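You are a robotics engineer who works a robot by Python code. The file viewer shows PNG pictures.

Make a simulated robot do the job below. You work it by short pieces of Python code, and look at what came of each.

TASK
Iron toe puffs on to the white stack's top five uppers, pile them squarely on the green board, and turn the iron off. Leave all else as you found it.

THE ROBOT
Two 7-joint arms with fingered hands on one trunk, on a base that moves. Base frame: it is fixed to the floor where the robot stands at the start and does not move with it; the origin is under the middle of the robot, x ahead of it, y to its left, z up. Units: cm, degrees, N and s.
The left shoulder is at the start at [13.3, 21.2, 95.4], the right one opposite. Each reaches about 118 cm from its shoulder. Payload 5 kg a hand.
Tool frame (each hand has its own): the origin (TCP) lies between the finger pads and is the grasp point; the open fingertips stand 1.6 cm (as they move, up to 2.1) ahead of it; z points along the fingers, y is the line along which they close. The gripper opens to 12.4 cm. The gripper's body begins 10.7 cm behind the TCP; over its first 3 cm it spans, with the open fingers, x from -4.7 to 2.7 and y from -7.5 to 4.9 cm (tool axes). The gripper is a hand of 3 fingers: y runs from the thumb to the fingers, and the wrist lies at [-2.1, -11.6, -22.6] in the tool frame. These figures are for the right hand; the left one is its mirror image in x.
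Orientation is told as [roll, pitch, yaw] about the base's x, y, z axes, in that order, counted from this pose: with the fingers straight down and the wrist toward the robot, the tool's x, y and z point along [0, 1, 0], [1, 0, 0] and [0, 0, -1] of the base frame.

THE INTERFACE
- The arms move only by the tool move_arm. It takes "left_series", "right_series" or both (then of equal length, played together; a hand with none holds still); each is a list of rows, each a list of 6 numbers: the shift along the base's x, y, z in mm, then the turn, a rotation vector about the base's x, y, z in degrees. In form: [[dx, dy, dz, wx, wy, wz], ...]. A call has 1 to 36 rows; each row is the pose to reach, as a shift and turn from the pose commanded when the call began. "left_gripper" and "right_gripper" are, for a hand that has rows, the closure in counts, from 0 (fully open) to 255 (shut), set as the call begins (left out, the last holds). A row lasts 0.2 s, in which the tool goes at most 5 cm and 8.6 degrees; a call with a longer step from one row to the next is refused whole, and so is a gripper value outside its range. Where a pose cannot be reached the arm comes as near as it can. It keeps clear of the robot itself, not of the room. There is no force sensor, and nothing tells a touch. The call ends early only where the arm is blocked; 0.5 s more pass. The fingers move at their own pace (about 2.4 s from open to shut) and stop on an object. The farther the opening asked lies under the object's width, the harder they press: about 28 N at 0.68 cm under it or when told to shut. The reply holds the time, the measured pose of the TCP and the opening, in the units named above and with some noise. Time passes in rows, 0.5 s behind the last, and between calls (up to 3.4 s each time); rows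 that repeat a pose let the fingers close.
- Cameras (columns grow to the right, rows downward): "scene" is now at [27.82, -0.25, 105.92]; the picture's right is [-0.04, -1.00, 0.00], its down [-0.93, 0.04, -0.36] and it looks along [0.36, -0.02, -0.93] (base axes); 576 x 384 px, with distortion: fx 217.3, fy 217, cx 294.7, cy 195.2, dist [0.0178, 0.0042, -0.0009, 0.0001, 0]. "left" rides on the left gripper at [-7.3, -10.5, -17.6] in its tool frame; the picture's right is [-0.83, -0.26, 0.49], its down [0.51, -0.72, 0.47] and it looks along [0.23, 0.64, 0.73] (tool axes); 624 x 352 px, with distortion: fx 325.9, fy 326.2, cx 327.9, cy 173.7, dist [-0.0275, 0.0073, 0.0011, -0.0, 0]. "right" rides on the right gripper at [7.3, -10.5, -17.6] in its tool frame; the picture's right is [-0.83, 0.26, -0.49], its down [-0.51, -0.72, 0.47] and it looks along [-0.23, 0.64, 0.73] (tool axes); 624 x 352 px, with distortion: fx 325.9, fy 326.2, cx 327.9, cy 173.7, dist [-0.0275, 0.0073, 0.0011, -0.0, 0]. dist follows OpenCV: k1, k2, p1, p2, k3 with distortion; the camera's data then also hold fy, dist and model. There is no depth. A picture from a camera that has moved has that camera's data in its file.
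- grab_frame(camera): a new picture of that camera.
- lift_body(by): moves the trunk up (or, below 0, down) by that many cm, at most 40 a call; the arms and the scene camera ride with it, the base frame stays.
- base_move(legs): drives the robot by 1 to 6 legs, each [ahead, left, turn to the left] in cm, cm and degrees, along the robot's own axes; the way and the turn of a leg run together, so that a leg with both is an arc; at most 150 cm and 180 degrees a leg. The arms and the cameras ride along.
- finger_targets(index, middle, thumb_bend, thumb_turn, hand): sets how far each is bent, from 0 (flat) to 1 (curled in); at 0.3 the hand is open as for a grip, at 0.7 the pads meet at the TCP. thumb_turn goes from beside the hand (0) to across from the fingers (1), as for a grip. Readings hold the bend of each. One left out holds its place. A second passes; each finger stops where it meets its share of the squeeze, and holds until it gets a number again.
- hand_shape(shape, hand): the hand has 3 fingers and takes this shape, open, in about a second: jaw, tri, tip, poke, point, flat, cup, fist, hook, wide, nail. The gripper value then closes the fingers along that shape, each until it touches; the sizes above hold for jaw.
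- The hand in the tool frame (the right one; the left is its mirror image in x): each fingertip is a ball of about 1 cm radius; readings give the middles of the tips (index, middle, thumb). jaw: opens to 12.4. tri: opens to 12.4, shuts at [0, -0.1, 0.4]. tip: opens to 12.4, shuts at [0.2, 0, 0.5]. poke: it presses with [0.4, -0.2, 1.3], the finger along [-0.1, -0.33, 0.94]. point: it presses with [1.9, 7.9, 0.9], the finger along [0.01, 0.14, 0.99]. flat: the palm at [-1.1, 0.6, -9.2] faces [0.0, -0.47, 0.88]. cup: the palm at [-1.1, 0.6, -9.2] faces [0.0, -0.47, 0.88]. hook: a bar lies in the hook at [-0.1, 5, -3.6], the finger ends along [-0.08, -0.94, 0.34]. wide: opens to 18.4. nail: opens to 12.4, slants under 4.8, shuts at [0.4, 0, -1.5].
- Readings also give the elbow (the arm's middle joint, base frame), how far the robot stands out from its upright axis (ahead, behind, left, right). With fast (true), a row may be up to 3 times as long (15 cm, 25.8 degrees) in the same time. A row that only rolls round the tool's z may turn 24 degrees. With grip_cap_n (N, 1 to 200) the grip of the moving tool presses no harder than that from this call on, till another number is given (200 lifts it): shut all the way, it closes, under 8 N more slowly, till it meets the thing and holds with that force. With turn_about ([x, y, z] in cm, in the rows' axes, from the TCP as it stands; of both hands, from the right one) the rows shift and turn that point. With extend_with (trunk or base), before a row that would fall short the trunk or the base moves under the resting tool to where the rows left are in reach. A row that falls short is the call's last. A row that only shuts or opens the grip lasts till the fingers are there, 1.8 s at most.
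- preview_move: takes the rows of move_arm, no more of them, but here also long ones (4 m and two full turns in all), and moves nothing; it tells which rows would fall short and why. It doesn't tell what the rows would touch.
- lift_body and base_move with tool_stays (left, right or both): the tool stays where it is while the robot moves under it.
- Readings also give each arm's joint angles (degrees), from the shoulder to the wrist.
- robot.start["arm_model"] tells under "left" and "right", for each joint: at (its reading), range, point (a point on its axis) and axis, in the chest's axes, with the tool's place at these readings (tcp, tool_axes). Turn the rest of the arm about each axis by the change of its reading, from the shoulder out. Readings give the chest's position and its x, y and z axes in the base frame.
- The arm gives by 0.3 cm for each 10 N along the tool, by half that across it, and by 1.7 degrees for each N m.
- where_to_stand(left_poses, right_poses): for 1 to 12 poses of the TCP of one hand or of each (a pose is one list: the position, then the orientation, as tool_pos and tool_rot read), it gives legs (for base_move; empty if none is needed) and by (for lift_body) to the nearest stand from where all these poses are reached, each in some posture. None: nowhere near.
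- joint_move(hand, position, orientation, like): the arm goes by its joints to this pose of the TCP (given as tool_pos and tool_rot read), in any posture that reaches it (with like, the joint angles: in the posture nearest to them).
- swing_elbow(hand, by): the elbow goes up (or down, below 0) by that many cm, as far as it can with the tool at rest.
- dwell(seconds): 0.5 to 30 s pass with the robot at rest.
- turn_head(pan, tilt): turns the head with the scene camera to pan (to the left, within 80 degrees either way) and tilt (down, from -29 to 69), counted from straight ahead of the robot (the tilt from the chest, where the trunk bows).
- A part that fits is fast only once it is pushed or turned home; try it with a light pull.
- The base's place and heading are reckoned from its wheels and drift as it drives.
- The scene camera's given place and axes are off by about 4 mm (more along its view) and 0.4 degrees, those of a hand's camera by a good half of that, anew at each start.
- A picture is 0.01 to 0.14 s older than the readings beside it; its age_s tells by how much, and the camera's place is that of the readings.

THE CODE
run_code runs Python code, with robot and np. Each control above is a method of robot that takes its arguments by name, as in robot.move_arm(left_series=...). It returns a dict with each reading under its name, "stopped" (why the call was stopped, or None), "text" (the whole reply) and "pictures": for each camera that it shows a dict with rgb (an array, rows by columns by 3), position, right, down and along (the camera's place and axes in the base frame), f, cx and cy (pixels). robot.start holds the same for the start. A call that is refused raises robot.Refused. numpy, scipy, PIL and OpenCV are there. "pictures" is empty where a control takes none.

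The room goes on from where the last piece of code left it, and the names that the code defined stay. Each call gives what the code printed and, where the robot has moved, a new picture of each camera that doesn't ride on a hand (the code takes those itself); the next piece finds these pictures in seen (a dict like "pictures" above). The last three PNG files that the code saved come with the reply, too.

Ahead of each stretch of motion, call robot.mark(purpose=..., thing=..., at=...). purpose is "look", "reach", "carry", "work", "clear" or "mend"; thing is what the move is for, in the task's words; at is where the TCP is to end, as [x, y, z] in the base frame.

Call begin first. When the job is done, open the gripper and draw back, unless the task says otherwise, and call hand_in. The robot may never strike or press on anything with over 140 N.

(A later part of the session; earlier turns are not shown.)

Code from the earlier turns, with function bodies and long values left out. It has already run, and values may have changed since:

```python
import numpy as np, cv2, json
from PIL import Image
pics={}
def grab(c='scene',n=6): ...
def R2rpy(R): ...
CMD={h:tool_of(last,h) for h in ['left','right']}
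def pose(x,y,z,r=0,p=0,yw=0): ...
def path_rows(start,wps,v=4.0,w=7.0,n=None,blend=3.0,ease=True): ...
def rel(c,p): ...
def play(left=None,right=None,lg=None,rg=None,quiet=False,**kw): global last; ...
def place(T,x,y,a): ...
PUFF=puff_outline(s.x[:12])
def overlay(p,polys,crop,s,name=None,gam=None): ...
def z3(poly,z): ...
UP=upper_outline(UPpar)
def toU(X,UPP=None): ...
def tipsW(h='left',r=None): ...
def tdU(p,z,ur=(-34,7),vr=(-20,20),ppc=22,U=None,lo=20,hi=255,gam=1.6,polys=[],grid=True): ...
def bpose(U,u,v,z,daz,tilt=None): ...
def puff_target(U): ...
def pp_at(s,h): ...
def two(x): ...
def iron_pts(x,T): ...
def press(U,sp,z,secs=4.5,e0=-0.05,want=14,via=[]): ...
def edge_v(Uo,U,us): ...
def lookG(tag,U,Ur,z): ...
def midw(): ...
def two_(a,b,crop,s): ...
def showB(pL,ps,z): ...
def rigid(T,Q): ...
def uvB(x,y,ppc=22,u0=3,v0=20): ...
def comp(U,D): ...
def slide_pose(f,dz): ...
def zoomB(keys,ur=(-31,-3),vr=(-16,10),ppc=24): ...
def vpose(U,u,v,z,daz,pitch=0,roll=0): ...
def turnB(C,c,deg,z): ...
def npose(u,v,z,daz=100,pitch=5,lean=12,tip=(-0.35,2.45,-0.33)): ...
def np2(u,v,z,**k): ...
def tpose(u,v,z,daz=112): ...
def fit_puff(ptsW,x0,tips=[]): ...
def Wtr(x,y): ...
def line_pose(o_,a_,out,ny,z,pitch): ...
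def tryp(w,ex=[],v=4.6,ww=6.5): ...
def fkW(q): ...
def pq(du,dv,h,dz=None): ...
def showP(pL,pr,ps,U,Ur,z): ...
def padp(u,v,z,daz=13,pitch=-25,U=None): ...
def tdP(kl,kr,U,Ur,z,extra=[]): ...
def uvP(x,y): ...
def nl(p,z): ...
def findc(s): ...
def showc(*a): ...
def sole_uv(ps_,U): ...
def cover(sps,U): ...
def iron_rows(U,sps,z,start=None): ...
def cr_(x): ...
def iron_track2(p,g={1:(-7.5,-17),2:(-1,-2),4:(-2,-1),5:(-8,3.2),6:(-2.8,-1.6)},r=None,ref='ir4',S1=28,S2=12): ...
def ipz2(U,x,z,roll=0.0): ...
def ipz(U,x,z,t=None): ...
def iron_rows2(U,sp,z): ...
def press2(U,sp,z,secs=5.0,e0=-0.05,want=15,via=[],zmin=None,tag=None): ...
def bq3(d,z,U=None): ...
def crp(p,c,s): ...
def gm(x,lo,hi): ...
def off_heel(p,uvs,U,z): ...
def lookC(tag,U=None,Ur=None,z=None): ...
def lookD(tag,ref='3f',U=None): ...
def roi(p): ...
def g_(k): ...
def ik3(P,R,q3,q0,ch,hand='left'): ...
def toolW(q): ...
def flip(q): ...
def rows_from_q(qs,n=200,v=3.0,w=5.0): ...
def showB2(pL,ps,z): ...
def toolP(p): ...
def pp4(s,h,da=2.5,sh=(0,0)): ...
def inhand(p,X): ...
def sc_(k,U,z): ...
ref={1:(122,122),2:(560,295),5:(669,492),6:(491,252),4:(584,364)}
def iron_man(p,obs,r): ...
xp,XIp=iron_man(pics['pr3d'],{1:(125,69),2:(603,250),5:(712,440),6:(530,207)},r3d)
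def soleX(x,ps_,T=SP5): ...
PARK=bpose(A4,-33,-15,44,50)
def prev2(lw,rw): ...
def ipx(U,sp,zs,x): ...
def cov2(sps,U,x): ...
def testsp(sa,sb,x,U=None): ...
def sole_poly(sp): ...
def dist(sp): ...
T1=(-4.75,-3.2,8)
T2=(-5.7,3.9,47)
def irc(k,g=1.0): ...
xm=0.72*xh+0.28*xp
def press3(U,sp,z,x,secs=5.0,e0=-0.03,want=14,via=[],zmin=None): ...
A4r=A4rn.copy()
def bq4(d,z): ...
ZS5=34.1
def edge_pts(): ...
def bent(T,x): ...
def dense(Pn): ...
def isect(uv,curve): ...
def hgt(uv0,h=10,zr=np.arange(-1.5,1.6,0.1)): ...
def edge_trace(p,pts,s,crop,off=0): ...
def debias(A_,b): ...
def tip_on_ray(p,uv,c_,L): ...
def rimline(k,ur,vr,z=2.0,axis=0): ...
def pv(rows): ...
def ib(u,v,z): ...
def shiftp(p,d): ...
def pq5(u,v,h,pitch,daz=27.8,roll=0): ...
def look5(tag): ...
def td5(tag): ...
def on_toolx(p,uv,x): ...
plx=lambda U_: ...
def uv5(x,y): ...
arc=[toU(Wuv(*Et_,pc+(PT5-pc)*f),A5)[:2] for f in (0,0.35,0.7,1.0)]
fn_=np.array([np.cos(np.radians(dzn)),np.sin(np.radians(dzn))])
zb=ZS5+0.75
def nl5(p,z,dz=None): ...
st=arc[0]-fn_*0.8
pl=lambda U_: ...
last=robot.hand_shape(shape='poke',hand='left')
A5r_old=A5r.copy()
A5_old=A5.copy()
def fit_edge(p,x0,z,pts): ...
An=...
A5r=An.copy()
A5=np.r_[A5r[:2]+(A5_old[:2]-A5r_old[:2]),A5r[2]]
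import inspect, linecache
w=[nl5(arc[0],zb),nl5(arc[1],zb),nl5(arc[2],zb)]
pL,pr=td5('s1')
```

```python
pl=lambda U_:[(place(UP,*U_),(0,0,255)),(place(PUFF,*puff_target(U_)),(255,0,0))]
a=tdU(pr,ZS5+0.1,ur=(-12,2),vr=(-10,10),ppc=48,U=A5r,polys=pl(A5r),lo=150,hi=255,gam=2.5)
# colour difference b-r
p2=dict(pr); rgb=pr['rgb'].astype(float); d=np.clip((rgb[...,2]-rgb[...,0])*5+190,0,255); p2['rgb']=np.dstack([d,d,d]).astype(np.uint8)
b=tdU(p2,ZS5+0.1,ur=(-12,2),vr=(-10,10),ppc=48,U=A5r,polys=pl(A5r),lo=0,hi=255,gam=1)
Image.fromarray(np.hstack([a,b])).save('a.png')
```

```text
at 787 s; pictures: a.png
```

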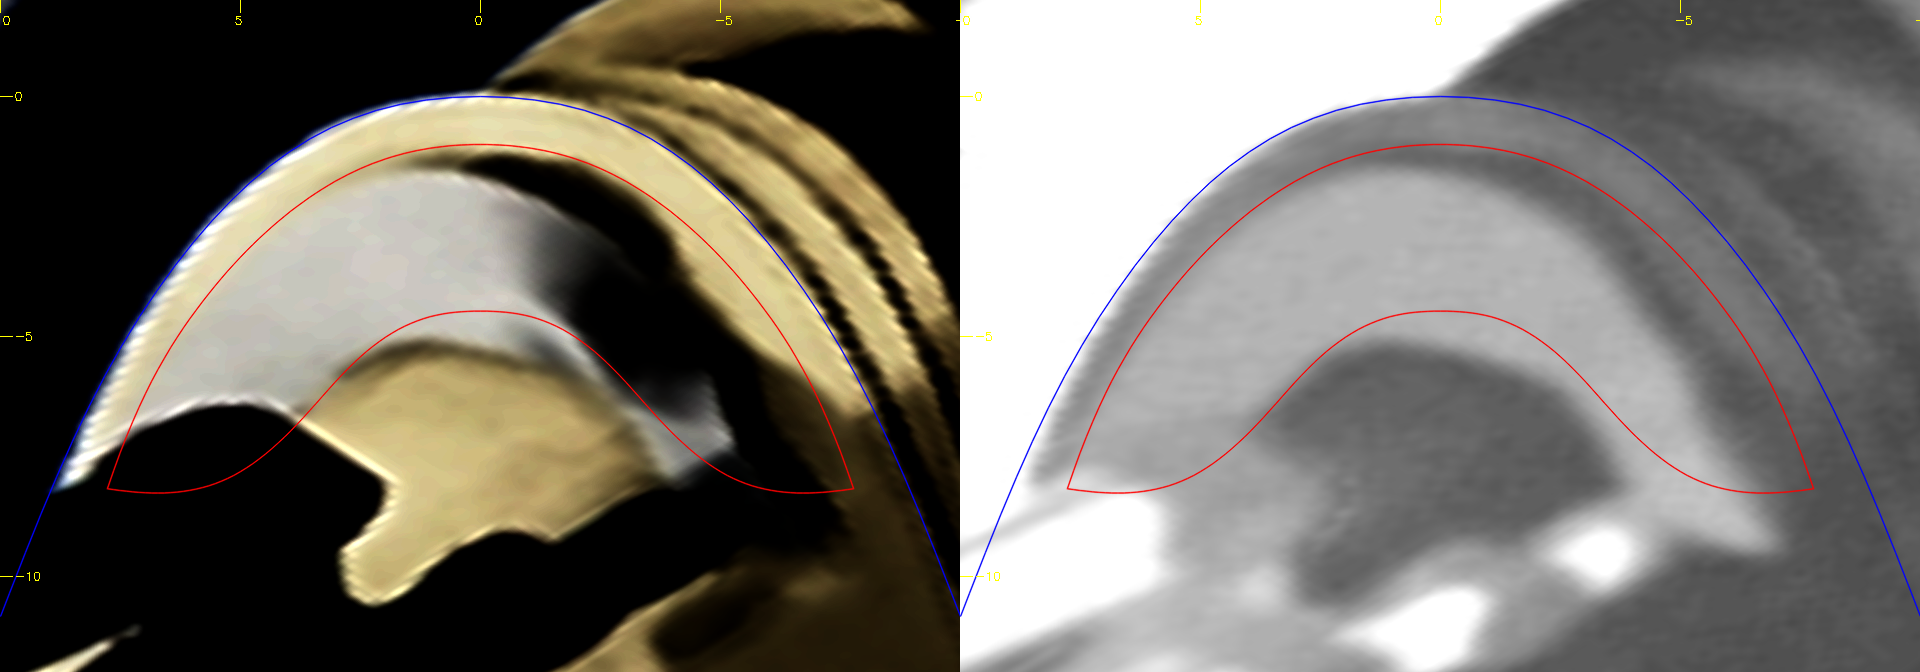

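```python
w=[nl5((-8.1,-5.02),zb)]
robot.mark(purpose='mend',thing='fifth toe puff',at=[float(x) for x in w[-1][0]])
play(left=path_rows(CMD['left'],w,v=0.35))
pL,pr=td5('s2')
def chk5(pr,fn='b.png'):
    a=tdU(pr,ZS5+0.1,ur=(-12,2),vr=(-10,10),ppc=48,U=A5r,polys=pl(A5r),lo=150,hi=255,gam=2.5)
    p2=dict(pr); rgb=pr['rgb'].astype(float); d=np.clip((rgb[...,2]-rgb[...,0])*5+190,0,255); p2['rgb']=np.dstack([d,d,d]).astype(np.uint8)
    b=tdU(p2,ZS5+0.1,ur=(-12,2),vr=(-10,10),ppc=48,U=A5r,polys=pl(A5r),lo=0,hi=255,gam=1)
    Image.fromarray(np.hstack([a,b])).save(fn)
chk5(pr,'c.png')
```

```text
left [36.39, 111.73, 35.26] [0.2, -24.9, 1.6] w 0.0 q [104.0, 10.2, -68.3, 56.9, -69.1, 44.6, 110.4] cmd-err [-0.    0.12 -0.05]
right [65.89, 99.16, 50.99] [0.0, 0.1, 135.1] w 0.87 q [-48.9, 104.3, 86.4, 86.8, 116.6, -53.0, -49.8] cmd-err [-0.11  0.16 -0.01]
t 788.6 base [8.23, 22.49, 85.6] chest [9.48, 37.53, 84.86] stopped None
at 789 s; pictures: scene, a.png, b.png, c.png
```

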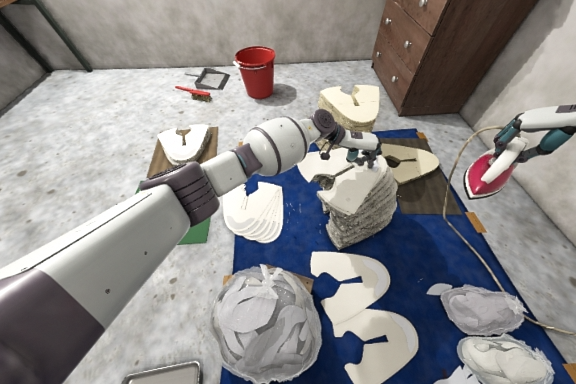

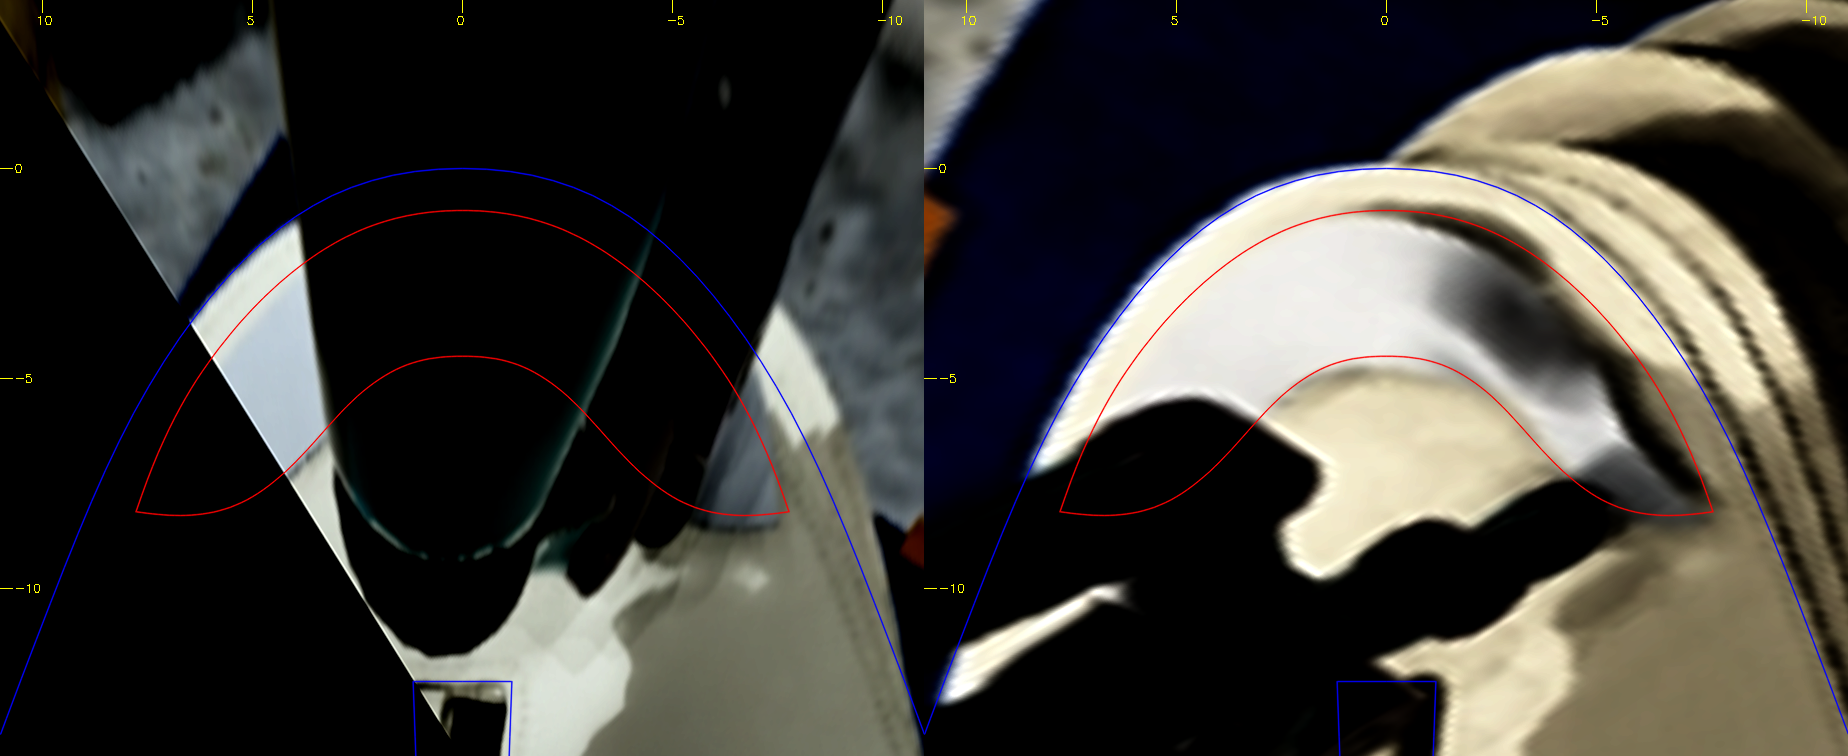

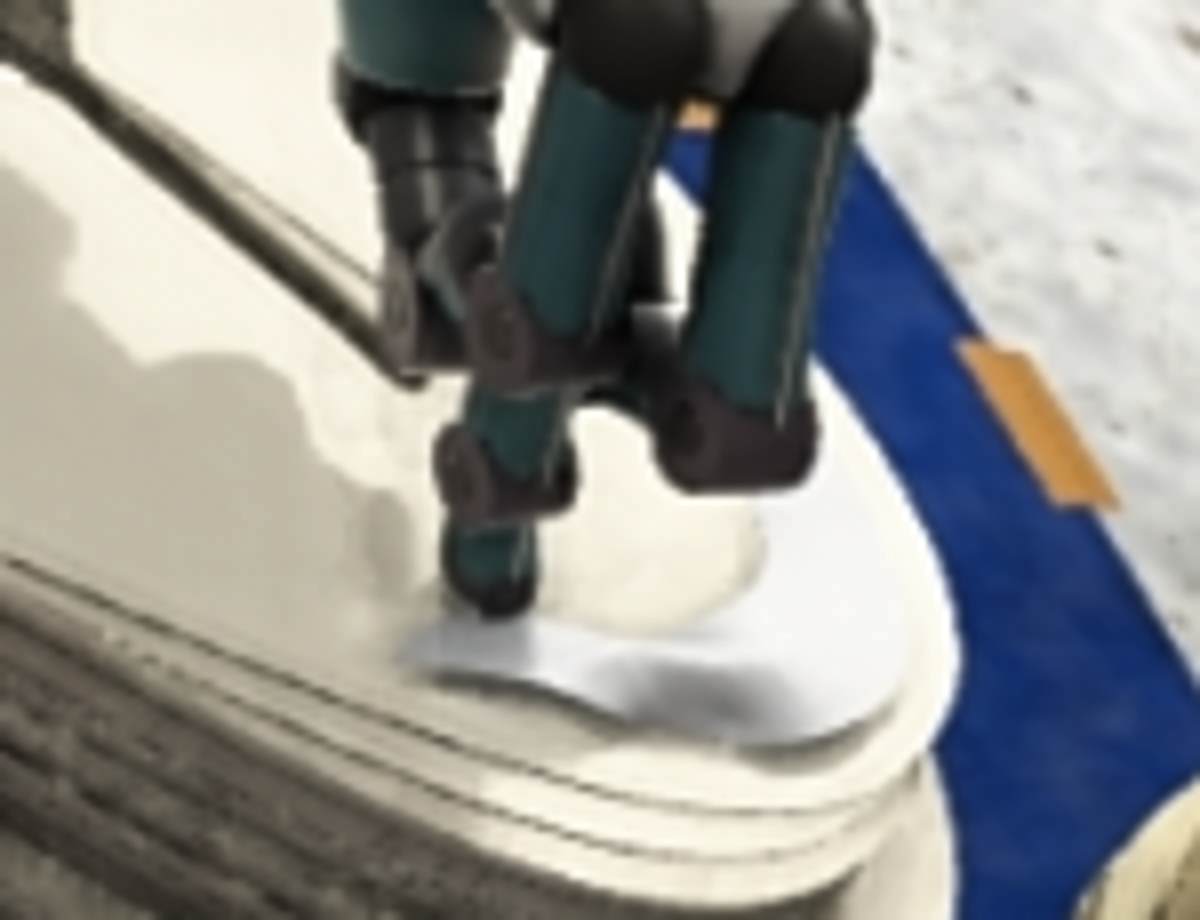

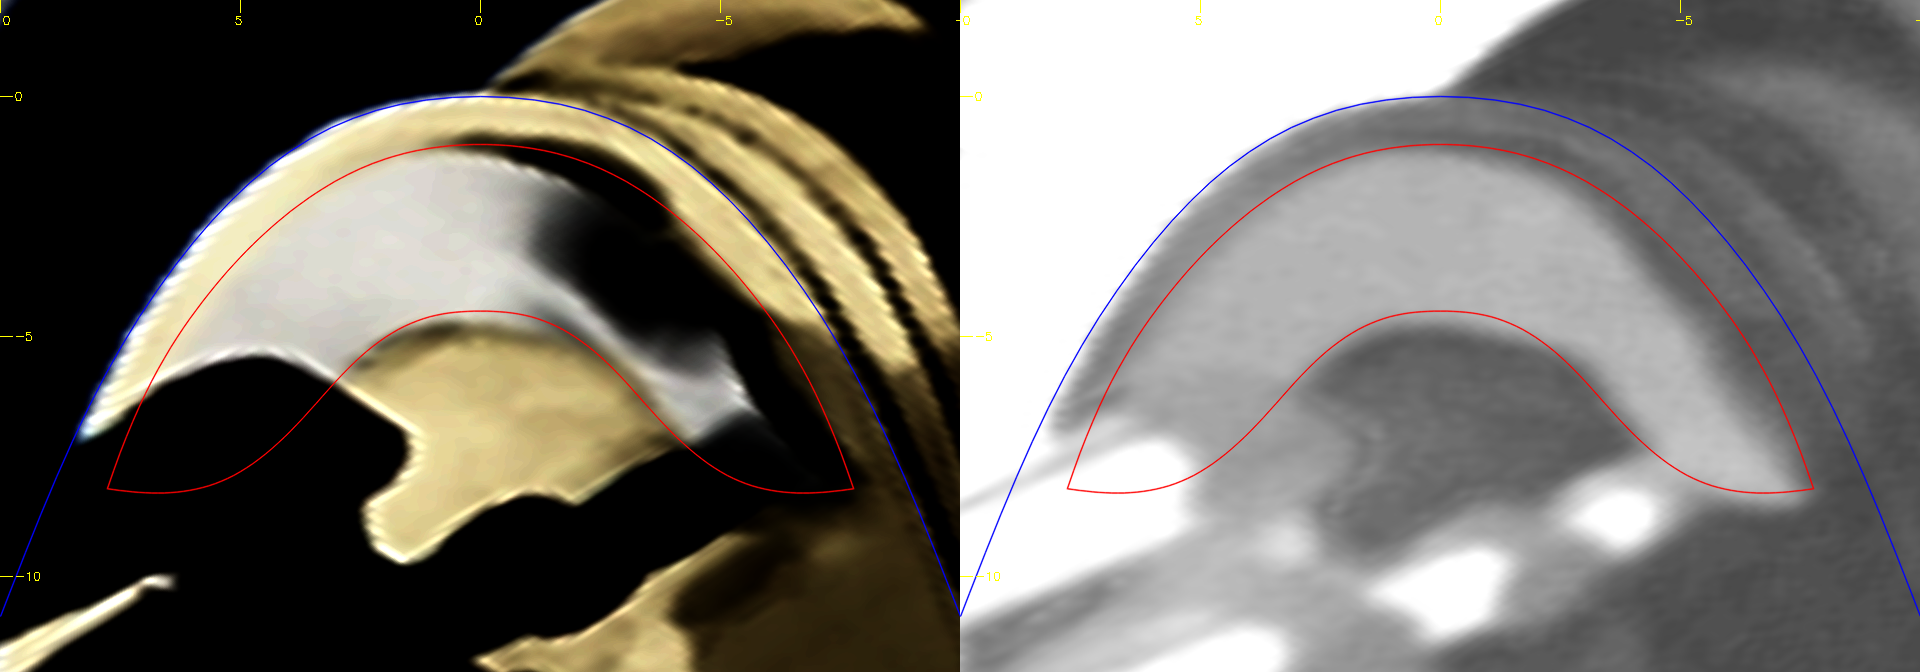

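```python
w1=nl5((-7.92,-5.1),zb); w2=nl5((-8.5,-4.75),zb+0.25); w3=nl5((-10.5,-3.5),zb+4.5)
robot.mark(purpose='mend',thing='fifth toe puff',at=[float(x) for x in w1[0]])
play(left=[w1,w1],quiet=True)
robot.mark(purpose='clear',thing='fifth toe puff',at=[float(x) for x in w3[0]])
play(left=path_rows(CMD['left'],[w2],v=0.5)+path_rows(w2,[w3],v=2))
pL,pr=td5('s3')
chk5(pr,'c.png')
```

```text
left [33.56, 111.59, 39.69] [0.2, -24.9, 1.6] w 0.0 q [106.0, 15.3, -69.0, 64.6, -69.9, 44.8, 116.1] cmd-err [-0.    0.25 -0.12]
right [65.9, 99.15, 50.97] [0.1, 0.1, 135.1] w 0.79 q [-48.9, 104.3, 86.4, 86.8, 116.6, -53.0, -49.8] cmd-err [-0.1   0.15 -0.03]
t 791.3 base [8.23, 22.49, 85.6] chest [9.48, 37.54, 84.86] stopped None
at 792 s; pictures: scene, a.png, b.png, c.png
```

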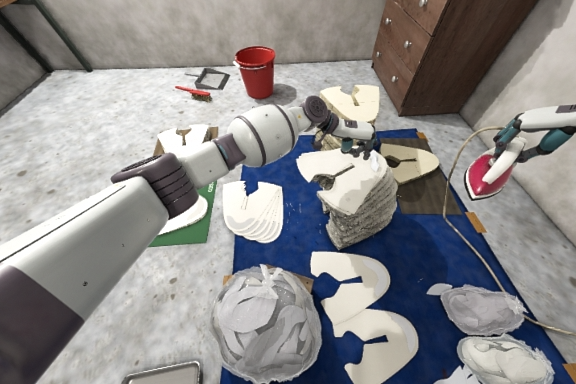

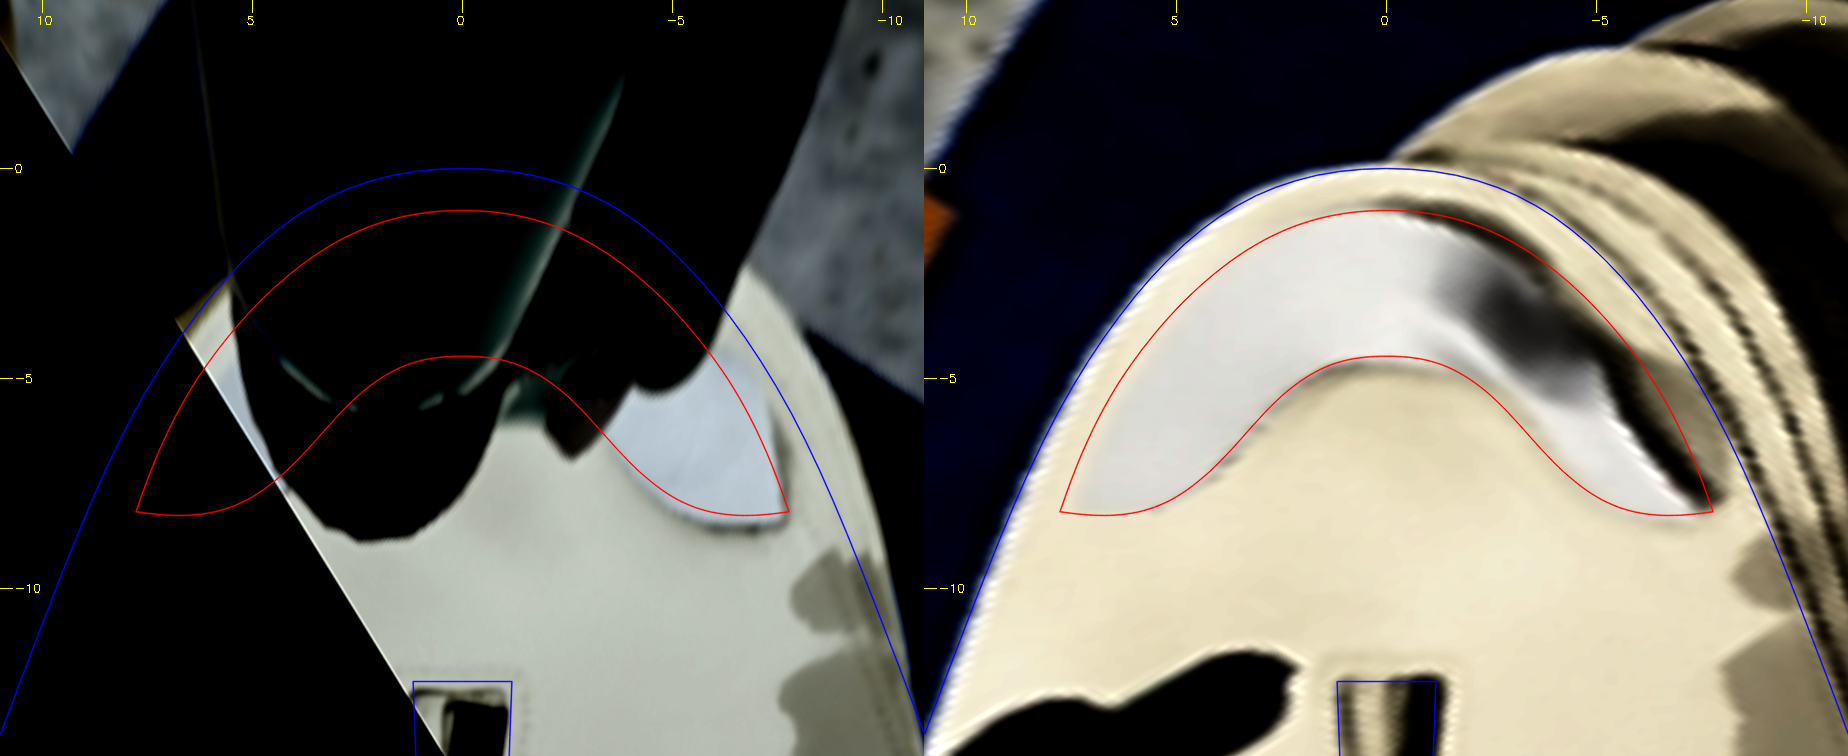

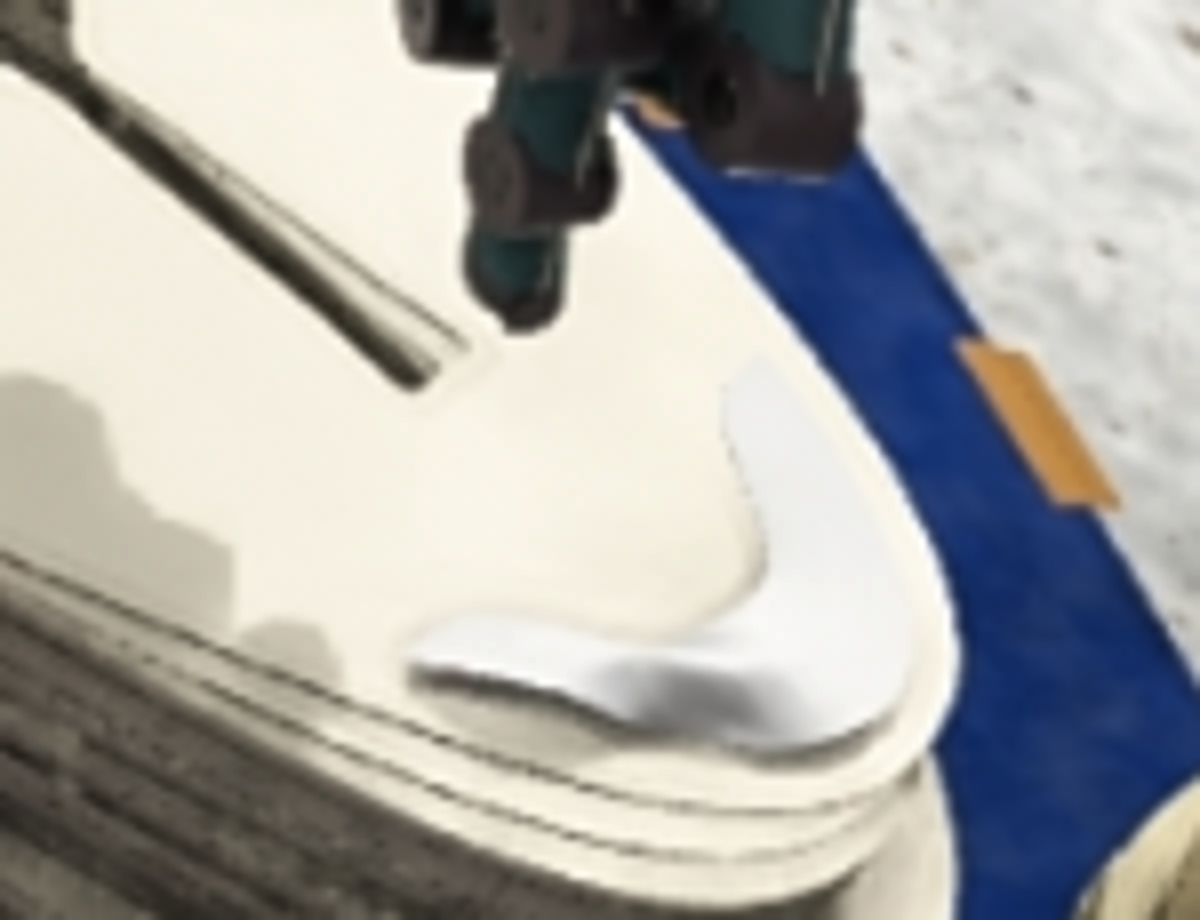

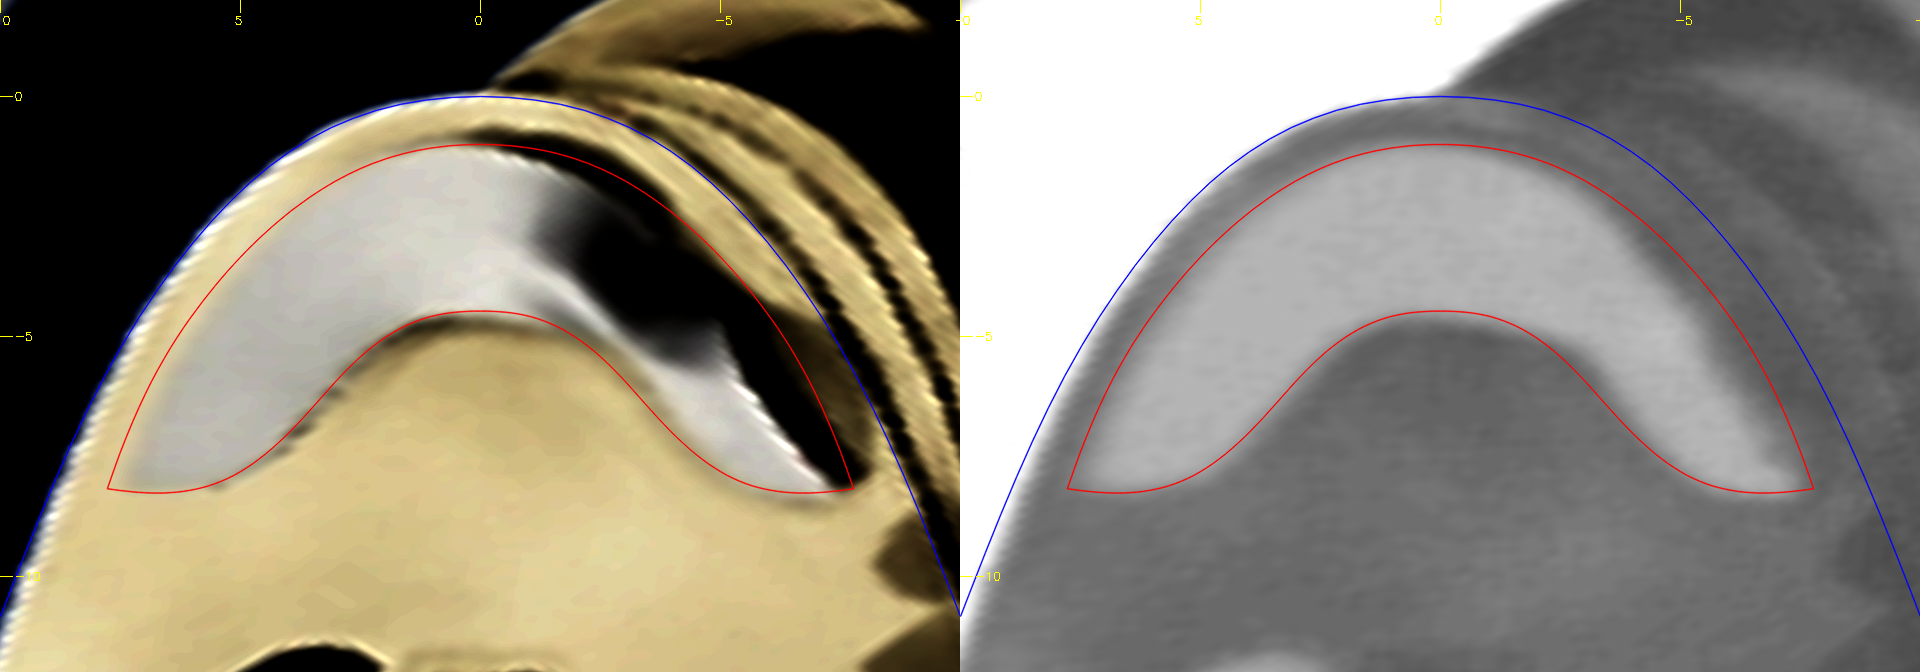

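```python
ks=sorted([k for k in linecache.cache if k.startswith('code') and k[4:].isdigit()],key=lambda s:int(s[4:]))
f=findc('press3(Ur'); print(f)
k0=int([k for k in f if int(k[4:])<405][-1][4:])
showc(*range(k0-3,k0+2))
```

```text
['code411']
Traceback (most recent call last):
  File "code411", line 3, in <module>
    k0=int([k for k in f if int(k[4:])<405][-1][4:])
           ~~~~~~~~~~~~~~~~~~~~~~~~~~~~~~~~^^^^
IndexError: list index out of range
at 792 s; pictures: none, as the robot has not moved
```

```python
print(A4r,A5r,PARK)
PARK=bpose(A5,-33,-15,44,50)
lw=[pose(31,111,46.5,0,8,-10),pose(24,98,48,0,30,-55),PARK]
print(R2rpy(PARK[1]),PARK[0])
for sa,sb in [(T1,T2),((-4.75,-3.2,6),(-5.7,3.9,44)),((-4.75,-3.2,5),(-5.7,3.9,42))]:
    print(sa,sb,cov2([sa,sb],A5r,xm),testsp(sa,sb,xm,U=A5r))
pics['rw5']=grab('right',6)
Image.fromarray(np.hstack([irc('rw5'),irc('rf4')])).save('a.png')
```

```text
[ 40.63 120.03  36.1 ] [ 39.96 120.35  37.75] (array([21.37, 89.57, 46.19]), array([[ 1.  , -0.04,  0.05],
       [-0.07, -0.64,  0.76],
       [ 0.  , -0.77, -0.64]]))
[  0.    50.   -92.25] [22.03 89.43 46.19]
(-4.75, -3.2, 8) (-5.7, 3.9, 47) (np.float64(0.49), array([-1.  , -5.19])) (20, 'every row is in reach')
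(-4.75, -3.2, 6) (-5.7, 3.9, 44) (np.float64(0.53), array([-1.31, -4.86])) (20, 'every row is in reach')
(-4.75, -3.2, 5) (-5.7, 3.9, 42) (np.float64(0.55), array([-1.46, -4.63])) (20, 'right hand would fall short: row 13 (row 13: joint 2 at its end (1 is at the shoulder); short by 0.7 cm and 0.')
at 792 s; pictures: scene, a.png
```

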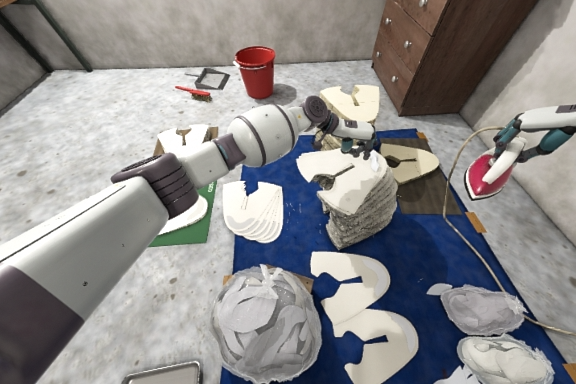

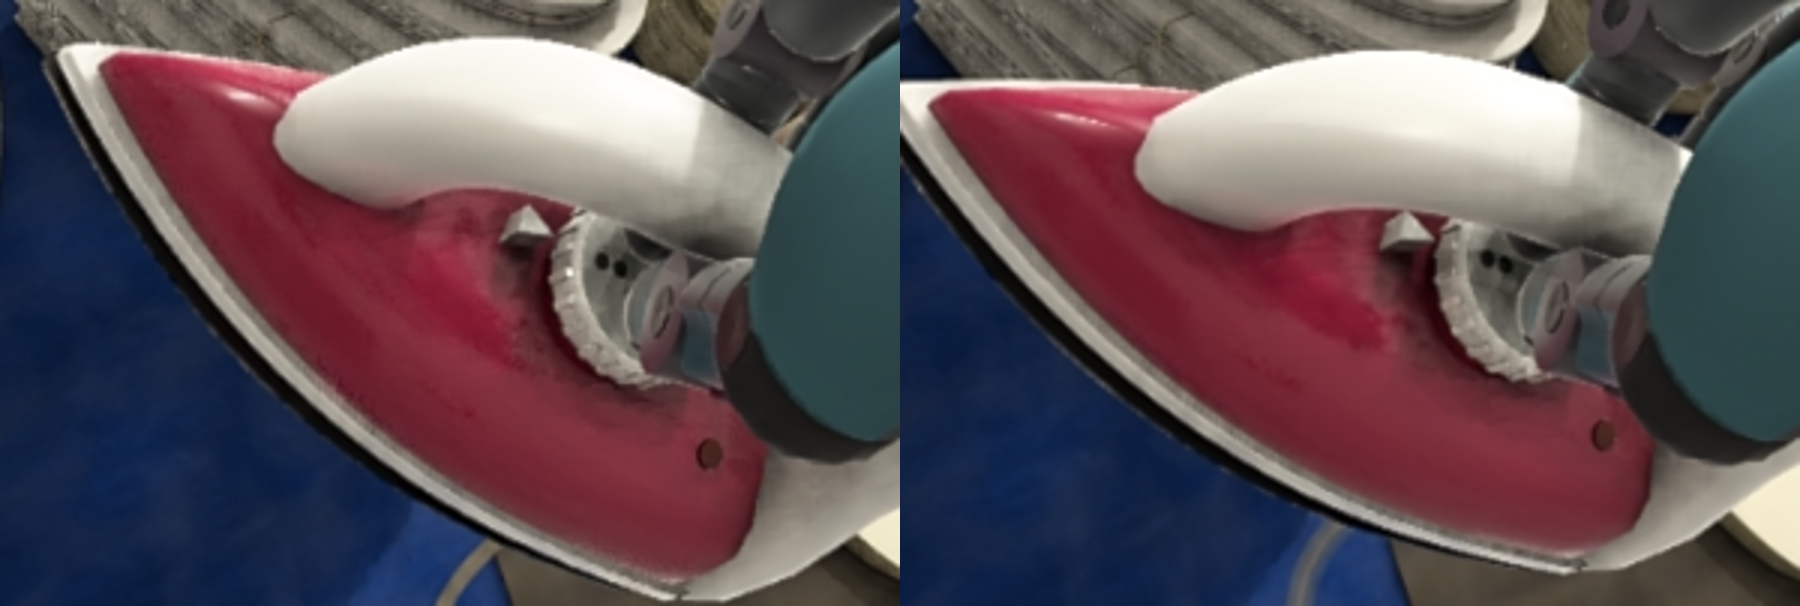

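```python
print(ref)
xh5,XIh=iron_man(pics['rw5'],{1:(104,64),2:(601,260),5:(709,453),6:(528,207)},last)
xh4,_=iron_man(pics['rf4'],{1:(32,100),2:(588,257),5:(703,436),6:(508,210)},last)
print(last['right_fingertips'],last['right_gripper_width'])
Image.fromarray(np.hstack([irc('rw5'),irc('ri4a')])).save('a.png')
Image.fromarray(np.hstack([irc('pr4a'),irc('pr4b')])).save('b.png')
ps=grab('scene',4); overlay(ps,[],(440,90,576,220),8,'c.png',gam=1.0)
```

```text
{1: (122, 122), 2: (560, 295), 5: (669, 492), 6: (491, 252), 4: (584, 364)}
fit [-0.25 -0.12 -2.53 -2.21  7.2  -2.98] [ 0.2  0.1  0.  -1.4 -0.5 -0.   0.1  1.5]
fit [-0.17 -0.01 -2.63  1.    9.27 -9.58] [ 0.2 -0.  -0.2 -1.5 -0.4  0.1  0.3  1.6]
[[0.97, 0.83, 0.15], [-1.52, 0.26, 0.03], [0.13, -0.94, 0.21]] 0.79
at 792 s; pictures: a.png, b.png, c.png
```

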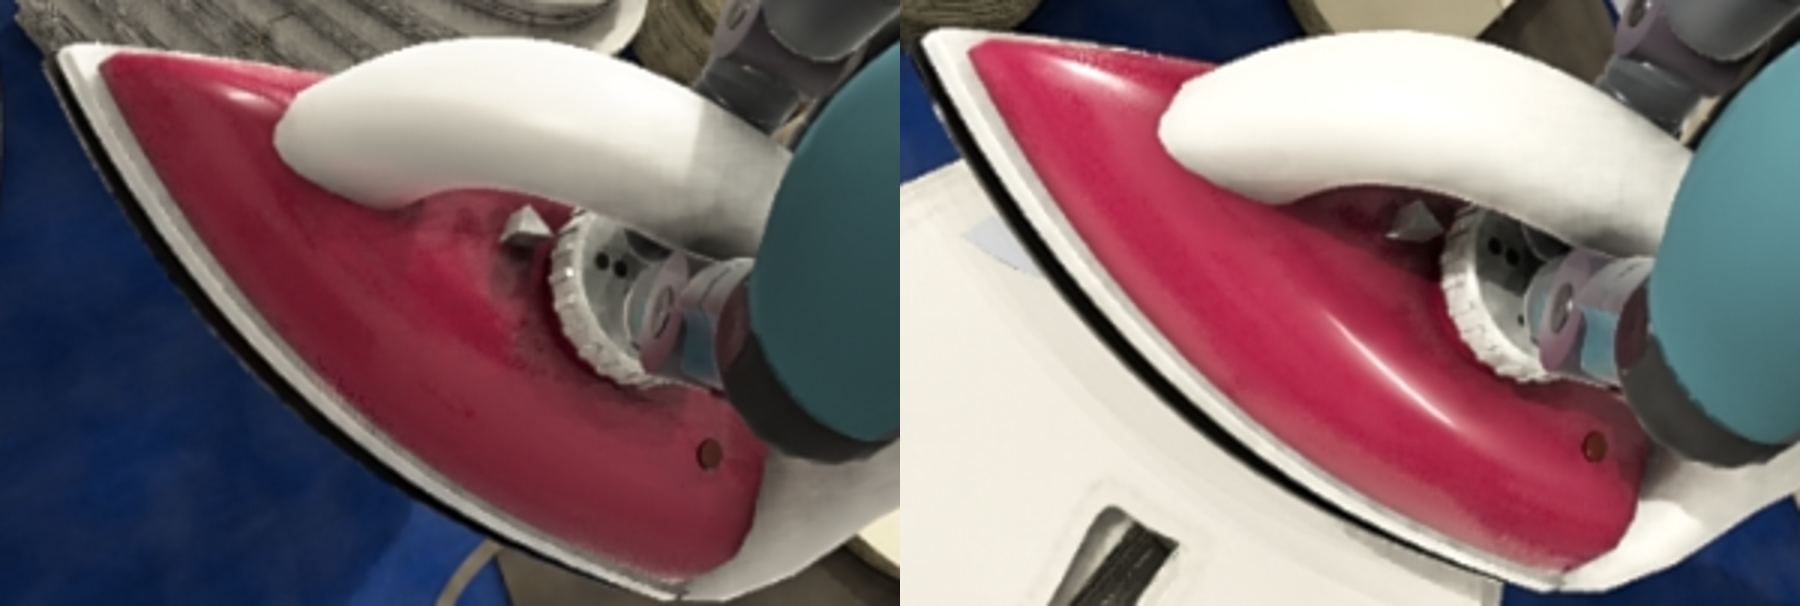

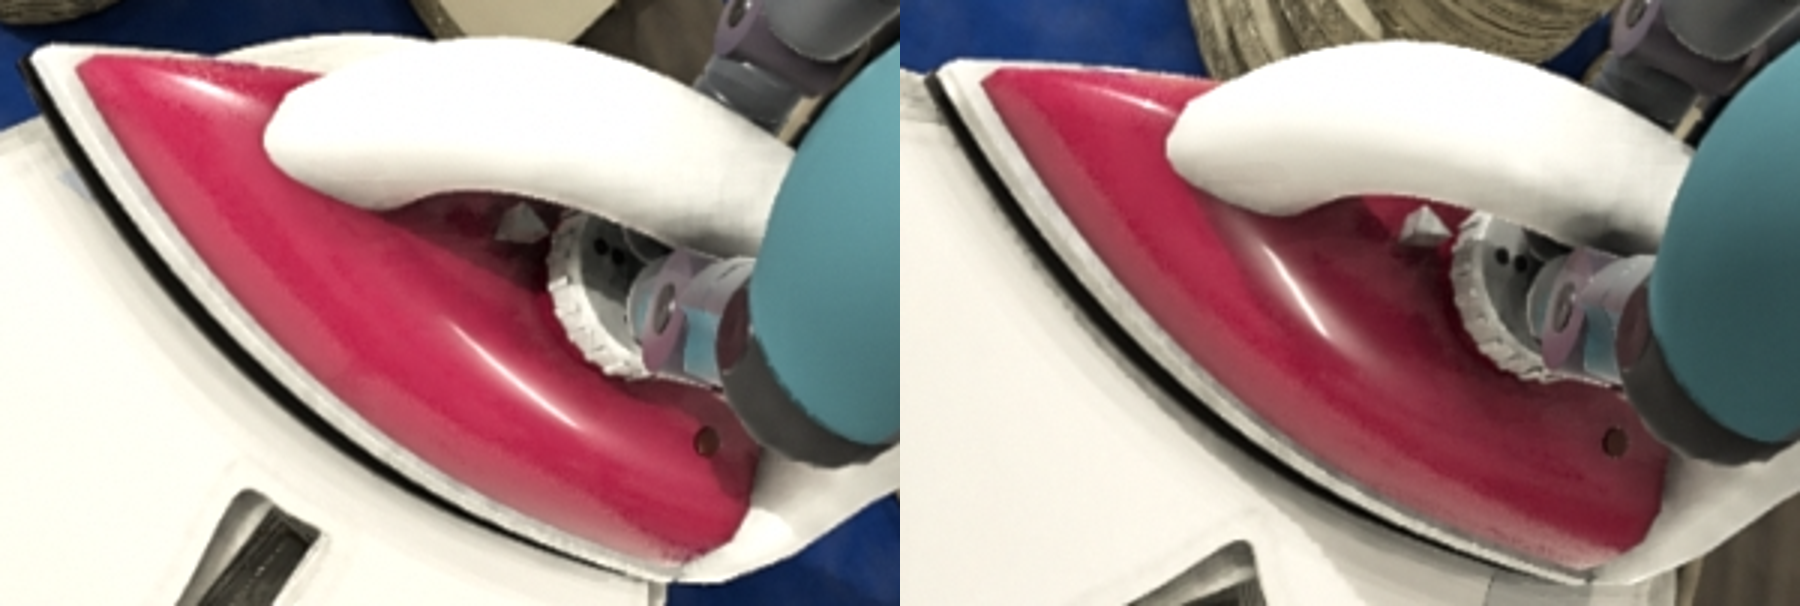

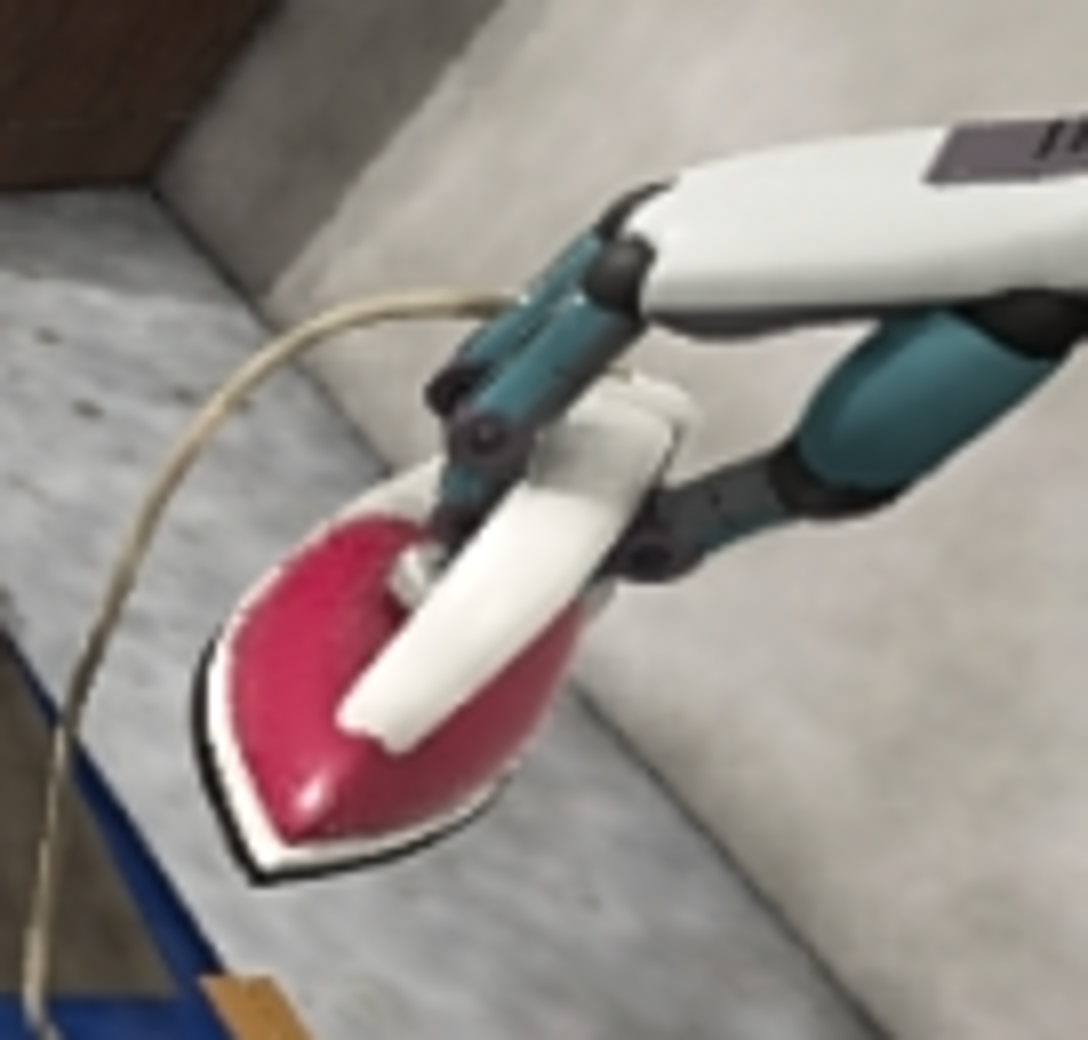

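```python
xm=0.72*xh5+0.28*xp
print(cov2([T1,T2],A5r,xm),testsp(T1,T2,xm,U=A5r))
ll=path_rows(CMD['left'],lw,v=4,w=7.8,blend=4)
rr=path_rows(CMD['right'],[pose(55,104,52,0,0,100),ipx(A5r,T1,42.5,xm),ipx(A5r,T1,37.6,xm)],v=3,w=6.5,blend=2.5)
print(len(ll),len(rr))
rr=[CMD['right']]*max(2,len(ll)-len(rr)+2)+rr
N=max(len(ll),len(rr)); ll2=ll+[ll[-1]]*(N-len(ll)); rr2=rr+[rr[-1]]*(N-len(rr))
t=robot.preview_move(left_series=[rel(CMD['left'],p) for p in ll2],right_series=[rel(CMD['right'],p) for p in rr2])['text']; print(t[:200])
dd=[round(float(np.linalg.norm(a[0]-b[0])),0) for a,b in zip(ll2,rr2)]; print(dd)
assert t.startswith('every') and min(dd)>22
robot.mark(purpose='carry',thing='iron (to toe puff 5)',at=[float(v) for v in np.round(ipx(A5r,T1,34,xm)[0],1)])
play(left=ll,right=rr); rh5=last
print(last['right_fingertips'],last['right_elbow'],last['left_elbow'])
pL=grab('left',6); pics['i5a']=pL; pr=grab('right',4); pics['ri5a']=pr
Image.fromarray(np.hstack([irc('ri5a'),irc('ri4a')])).save('a.png')
overlay(pL,[(z3(place(UP,*A5),ZS5),(0,0,255)),(z3(place(PUFF,*puff_target(A5)),ZS5+0.1),(255,0,0))],(0,0,624,352),2,'b.png',gam=1.2)
```

```text
(np.float64(0.49), array([-1.  , -5.19])) (20, 'every row is in reach')
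18 18
every row is in reach
left fingertips at the last pose, as now bent (base frame): [[21.6, 89.8, 45.7], [23.1, 85.4, 50.0], [21.0, 86.0, 49.6]]
right fingertips at the last pose, as now bent (base fram
[36.0, 37.0, 36.0, 34.0, 32.0, 31.0, 29.0, 28.0, 27.0, 27.0, 27.0, 27.0, 27.0, 27.0, 28.0, 29.0, 30.0, 30.0, 30.0, 30.0]
left [22.04, 89.68, 46.1] [-0.1, 50.0, -92.3] w 0.0 q [135.8, 16.6, -106.4, 116.7, -112.3, 79.2, 106.7] cmd-err [ 0.01  0.25 -0.09]
right [38.01, 114.62, 45.47] [-7.3, 1.8, 42.5] w 0.86 q [-47.2, 144.8, 79.1, 86.3, 52.4, -87.1, 97.3] cmd-err [ 0.03 -0.04 -0.02]
t 796.4 base [8.23, 22.49, 85.6] chest [9.44, 37.72, 84.75] stopped None
[[0.97, 0.83, 0.15], [-1.31, 0.24, -0.09], [0.13, -0.94, 0.21]] [58.7, 75.85, 79.13] [-18.24, 88.02, 81.09]
at 797 s; pictures: scene, a.png, b.png
```

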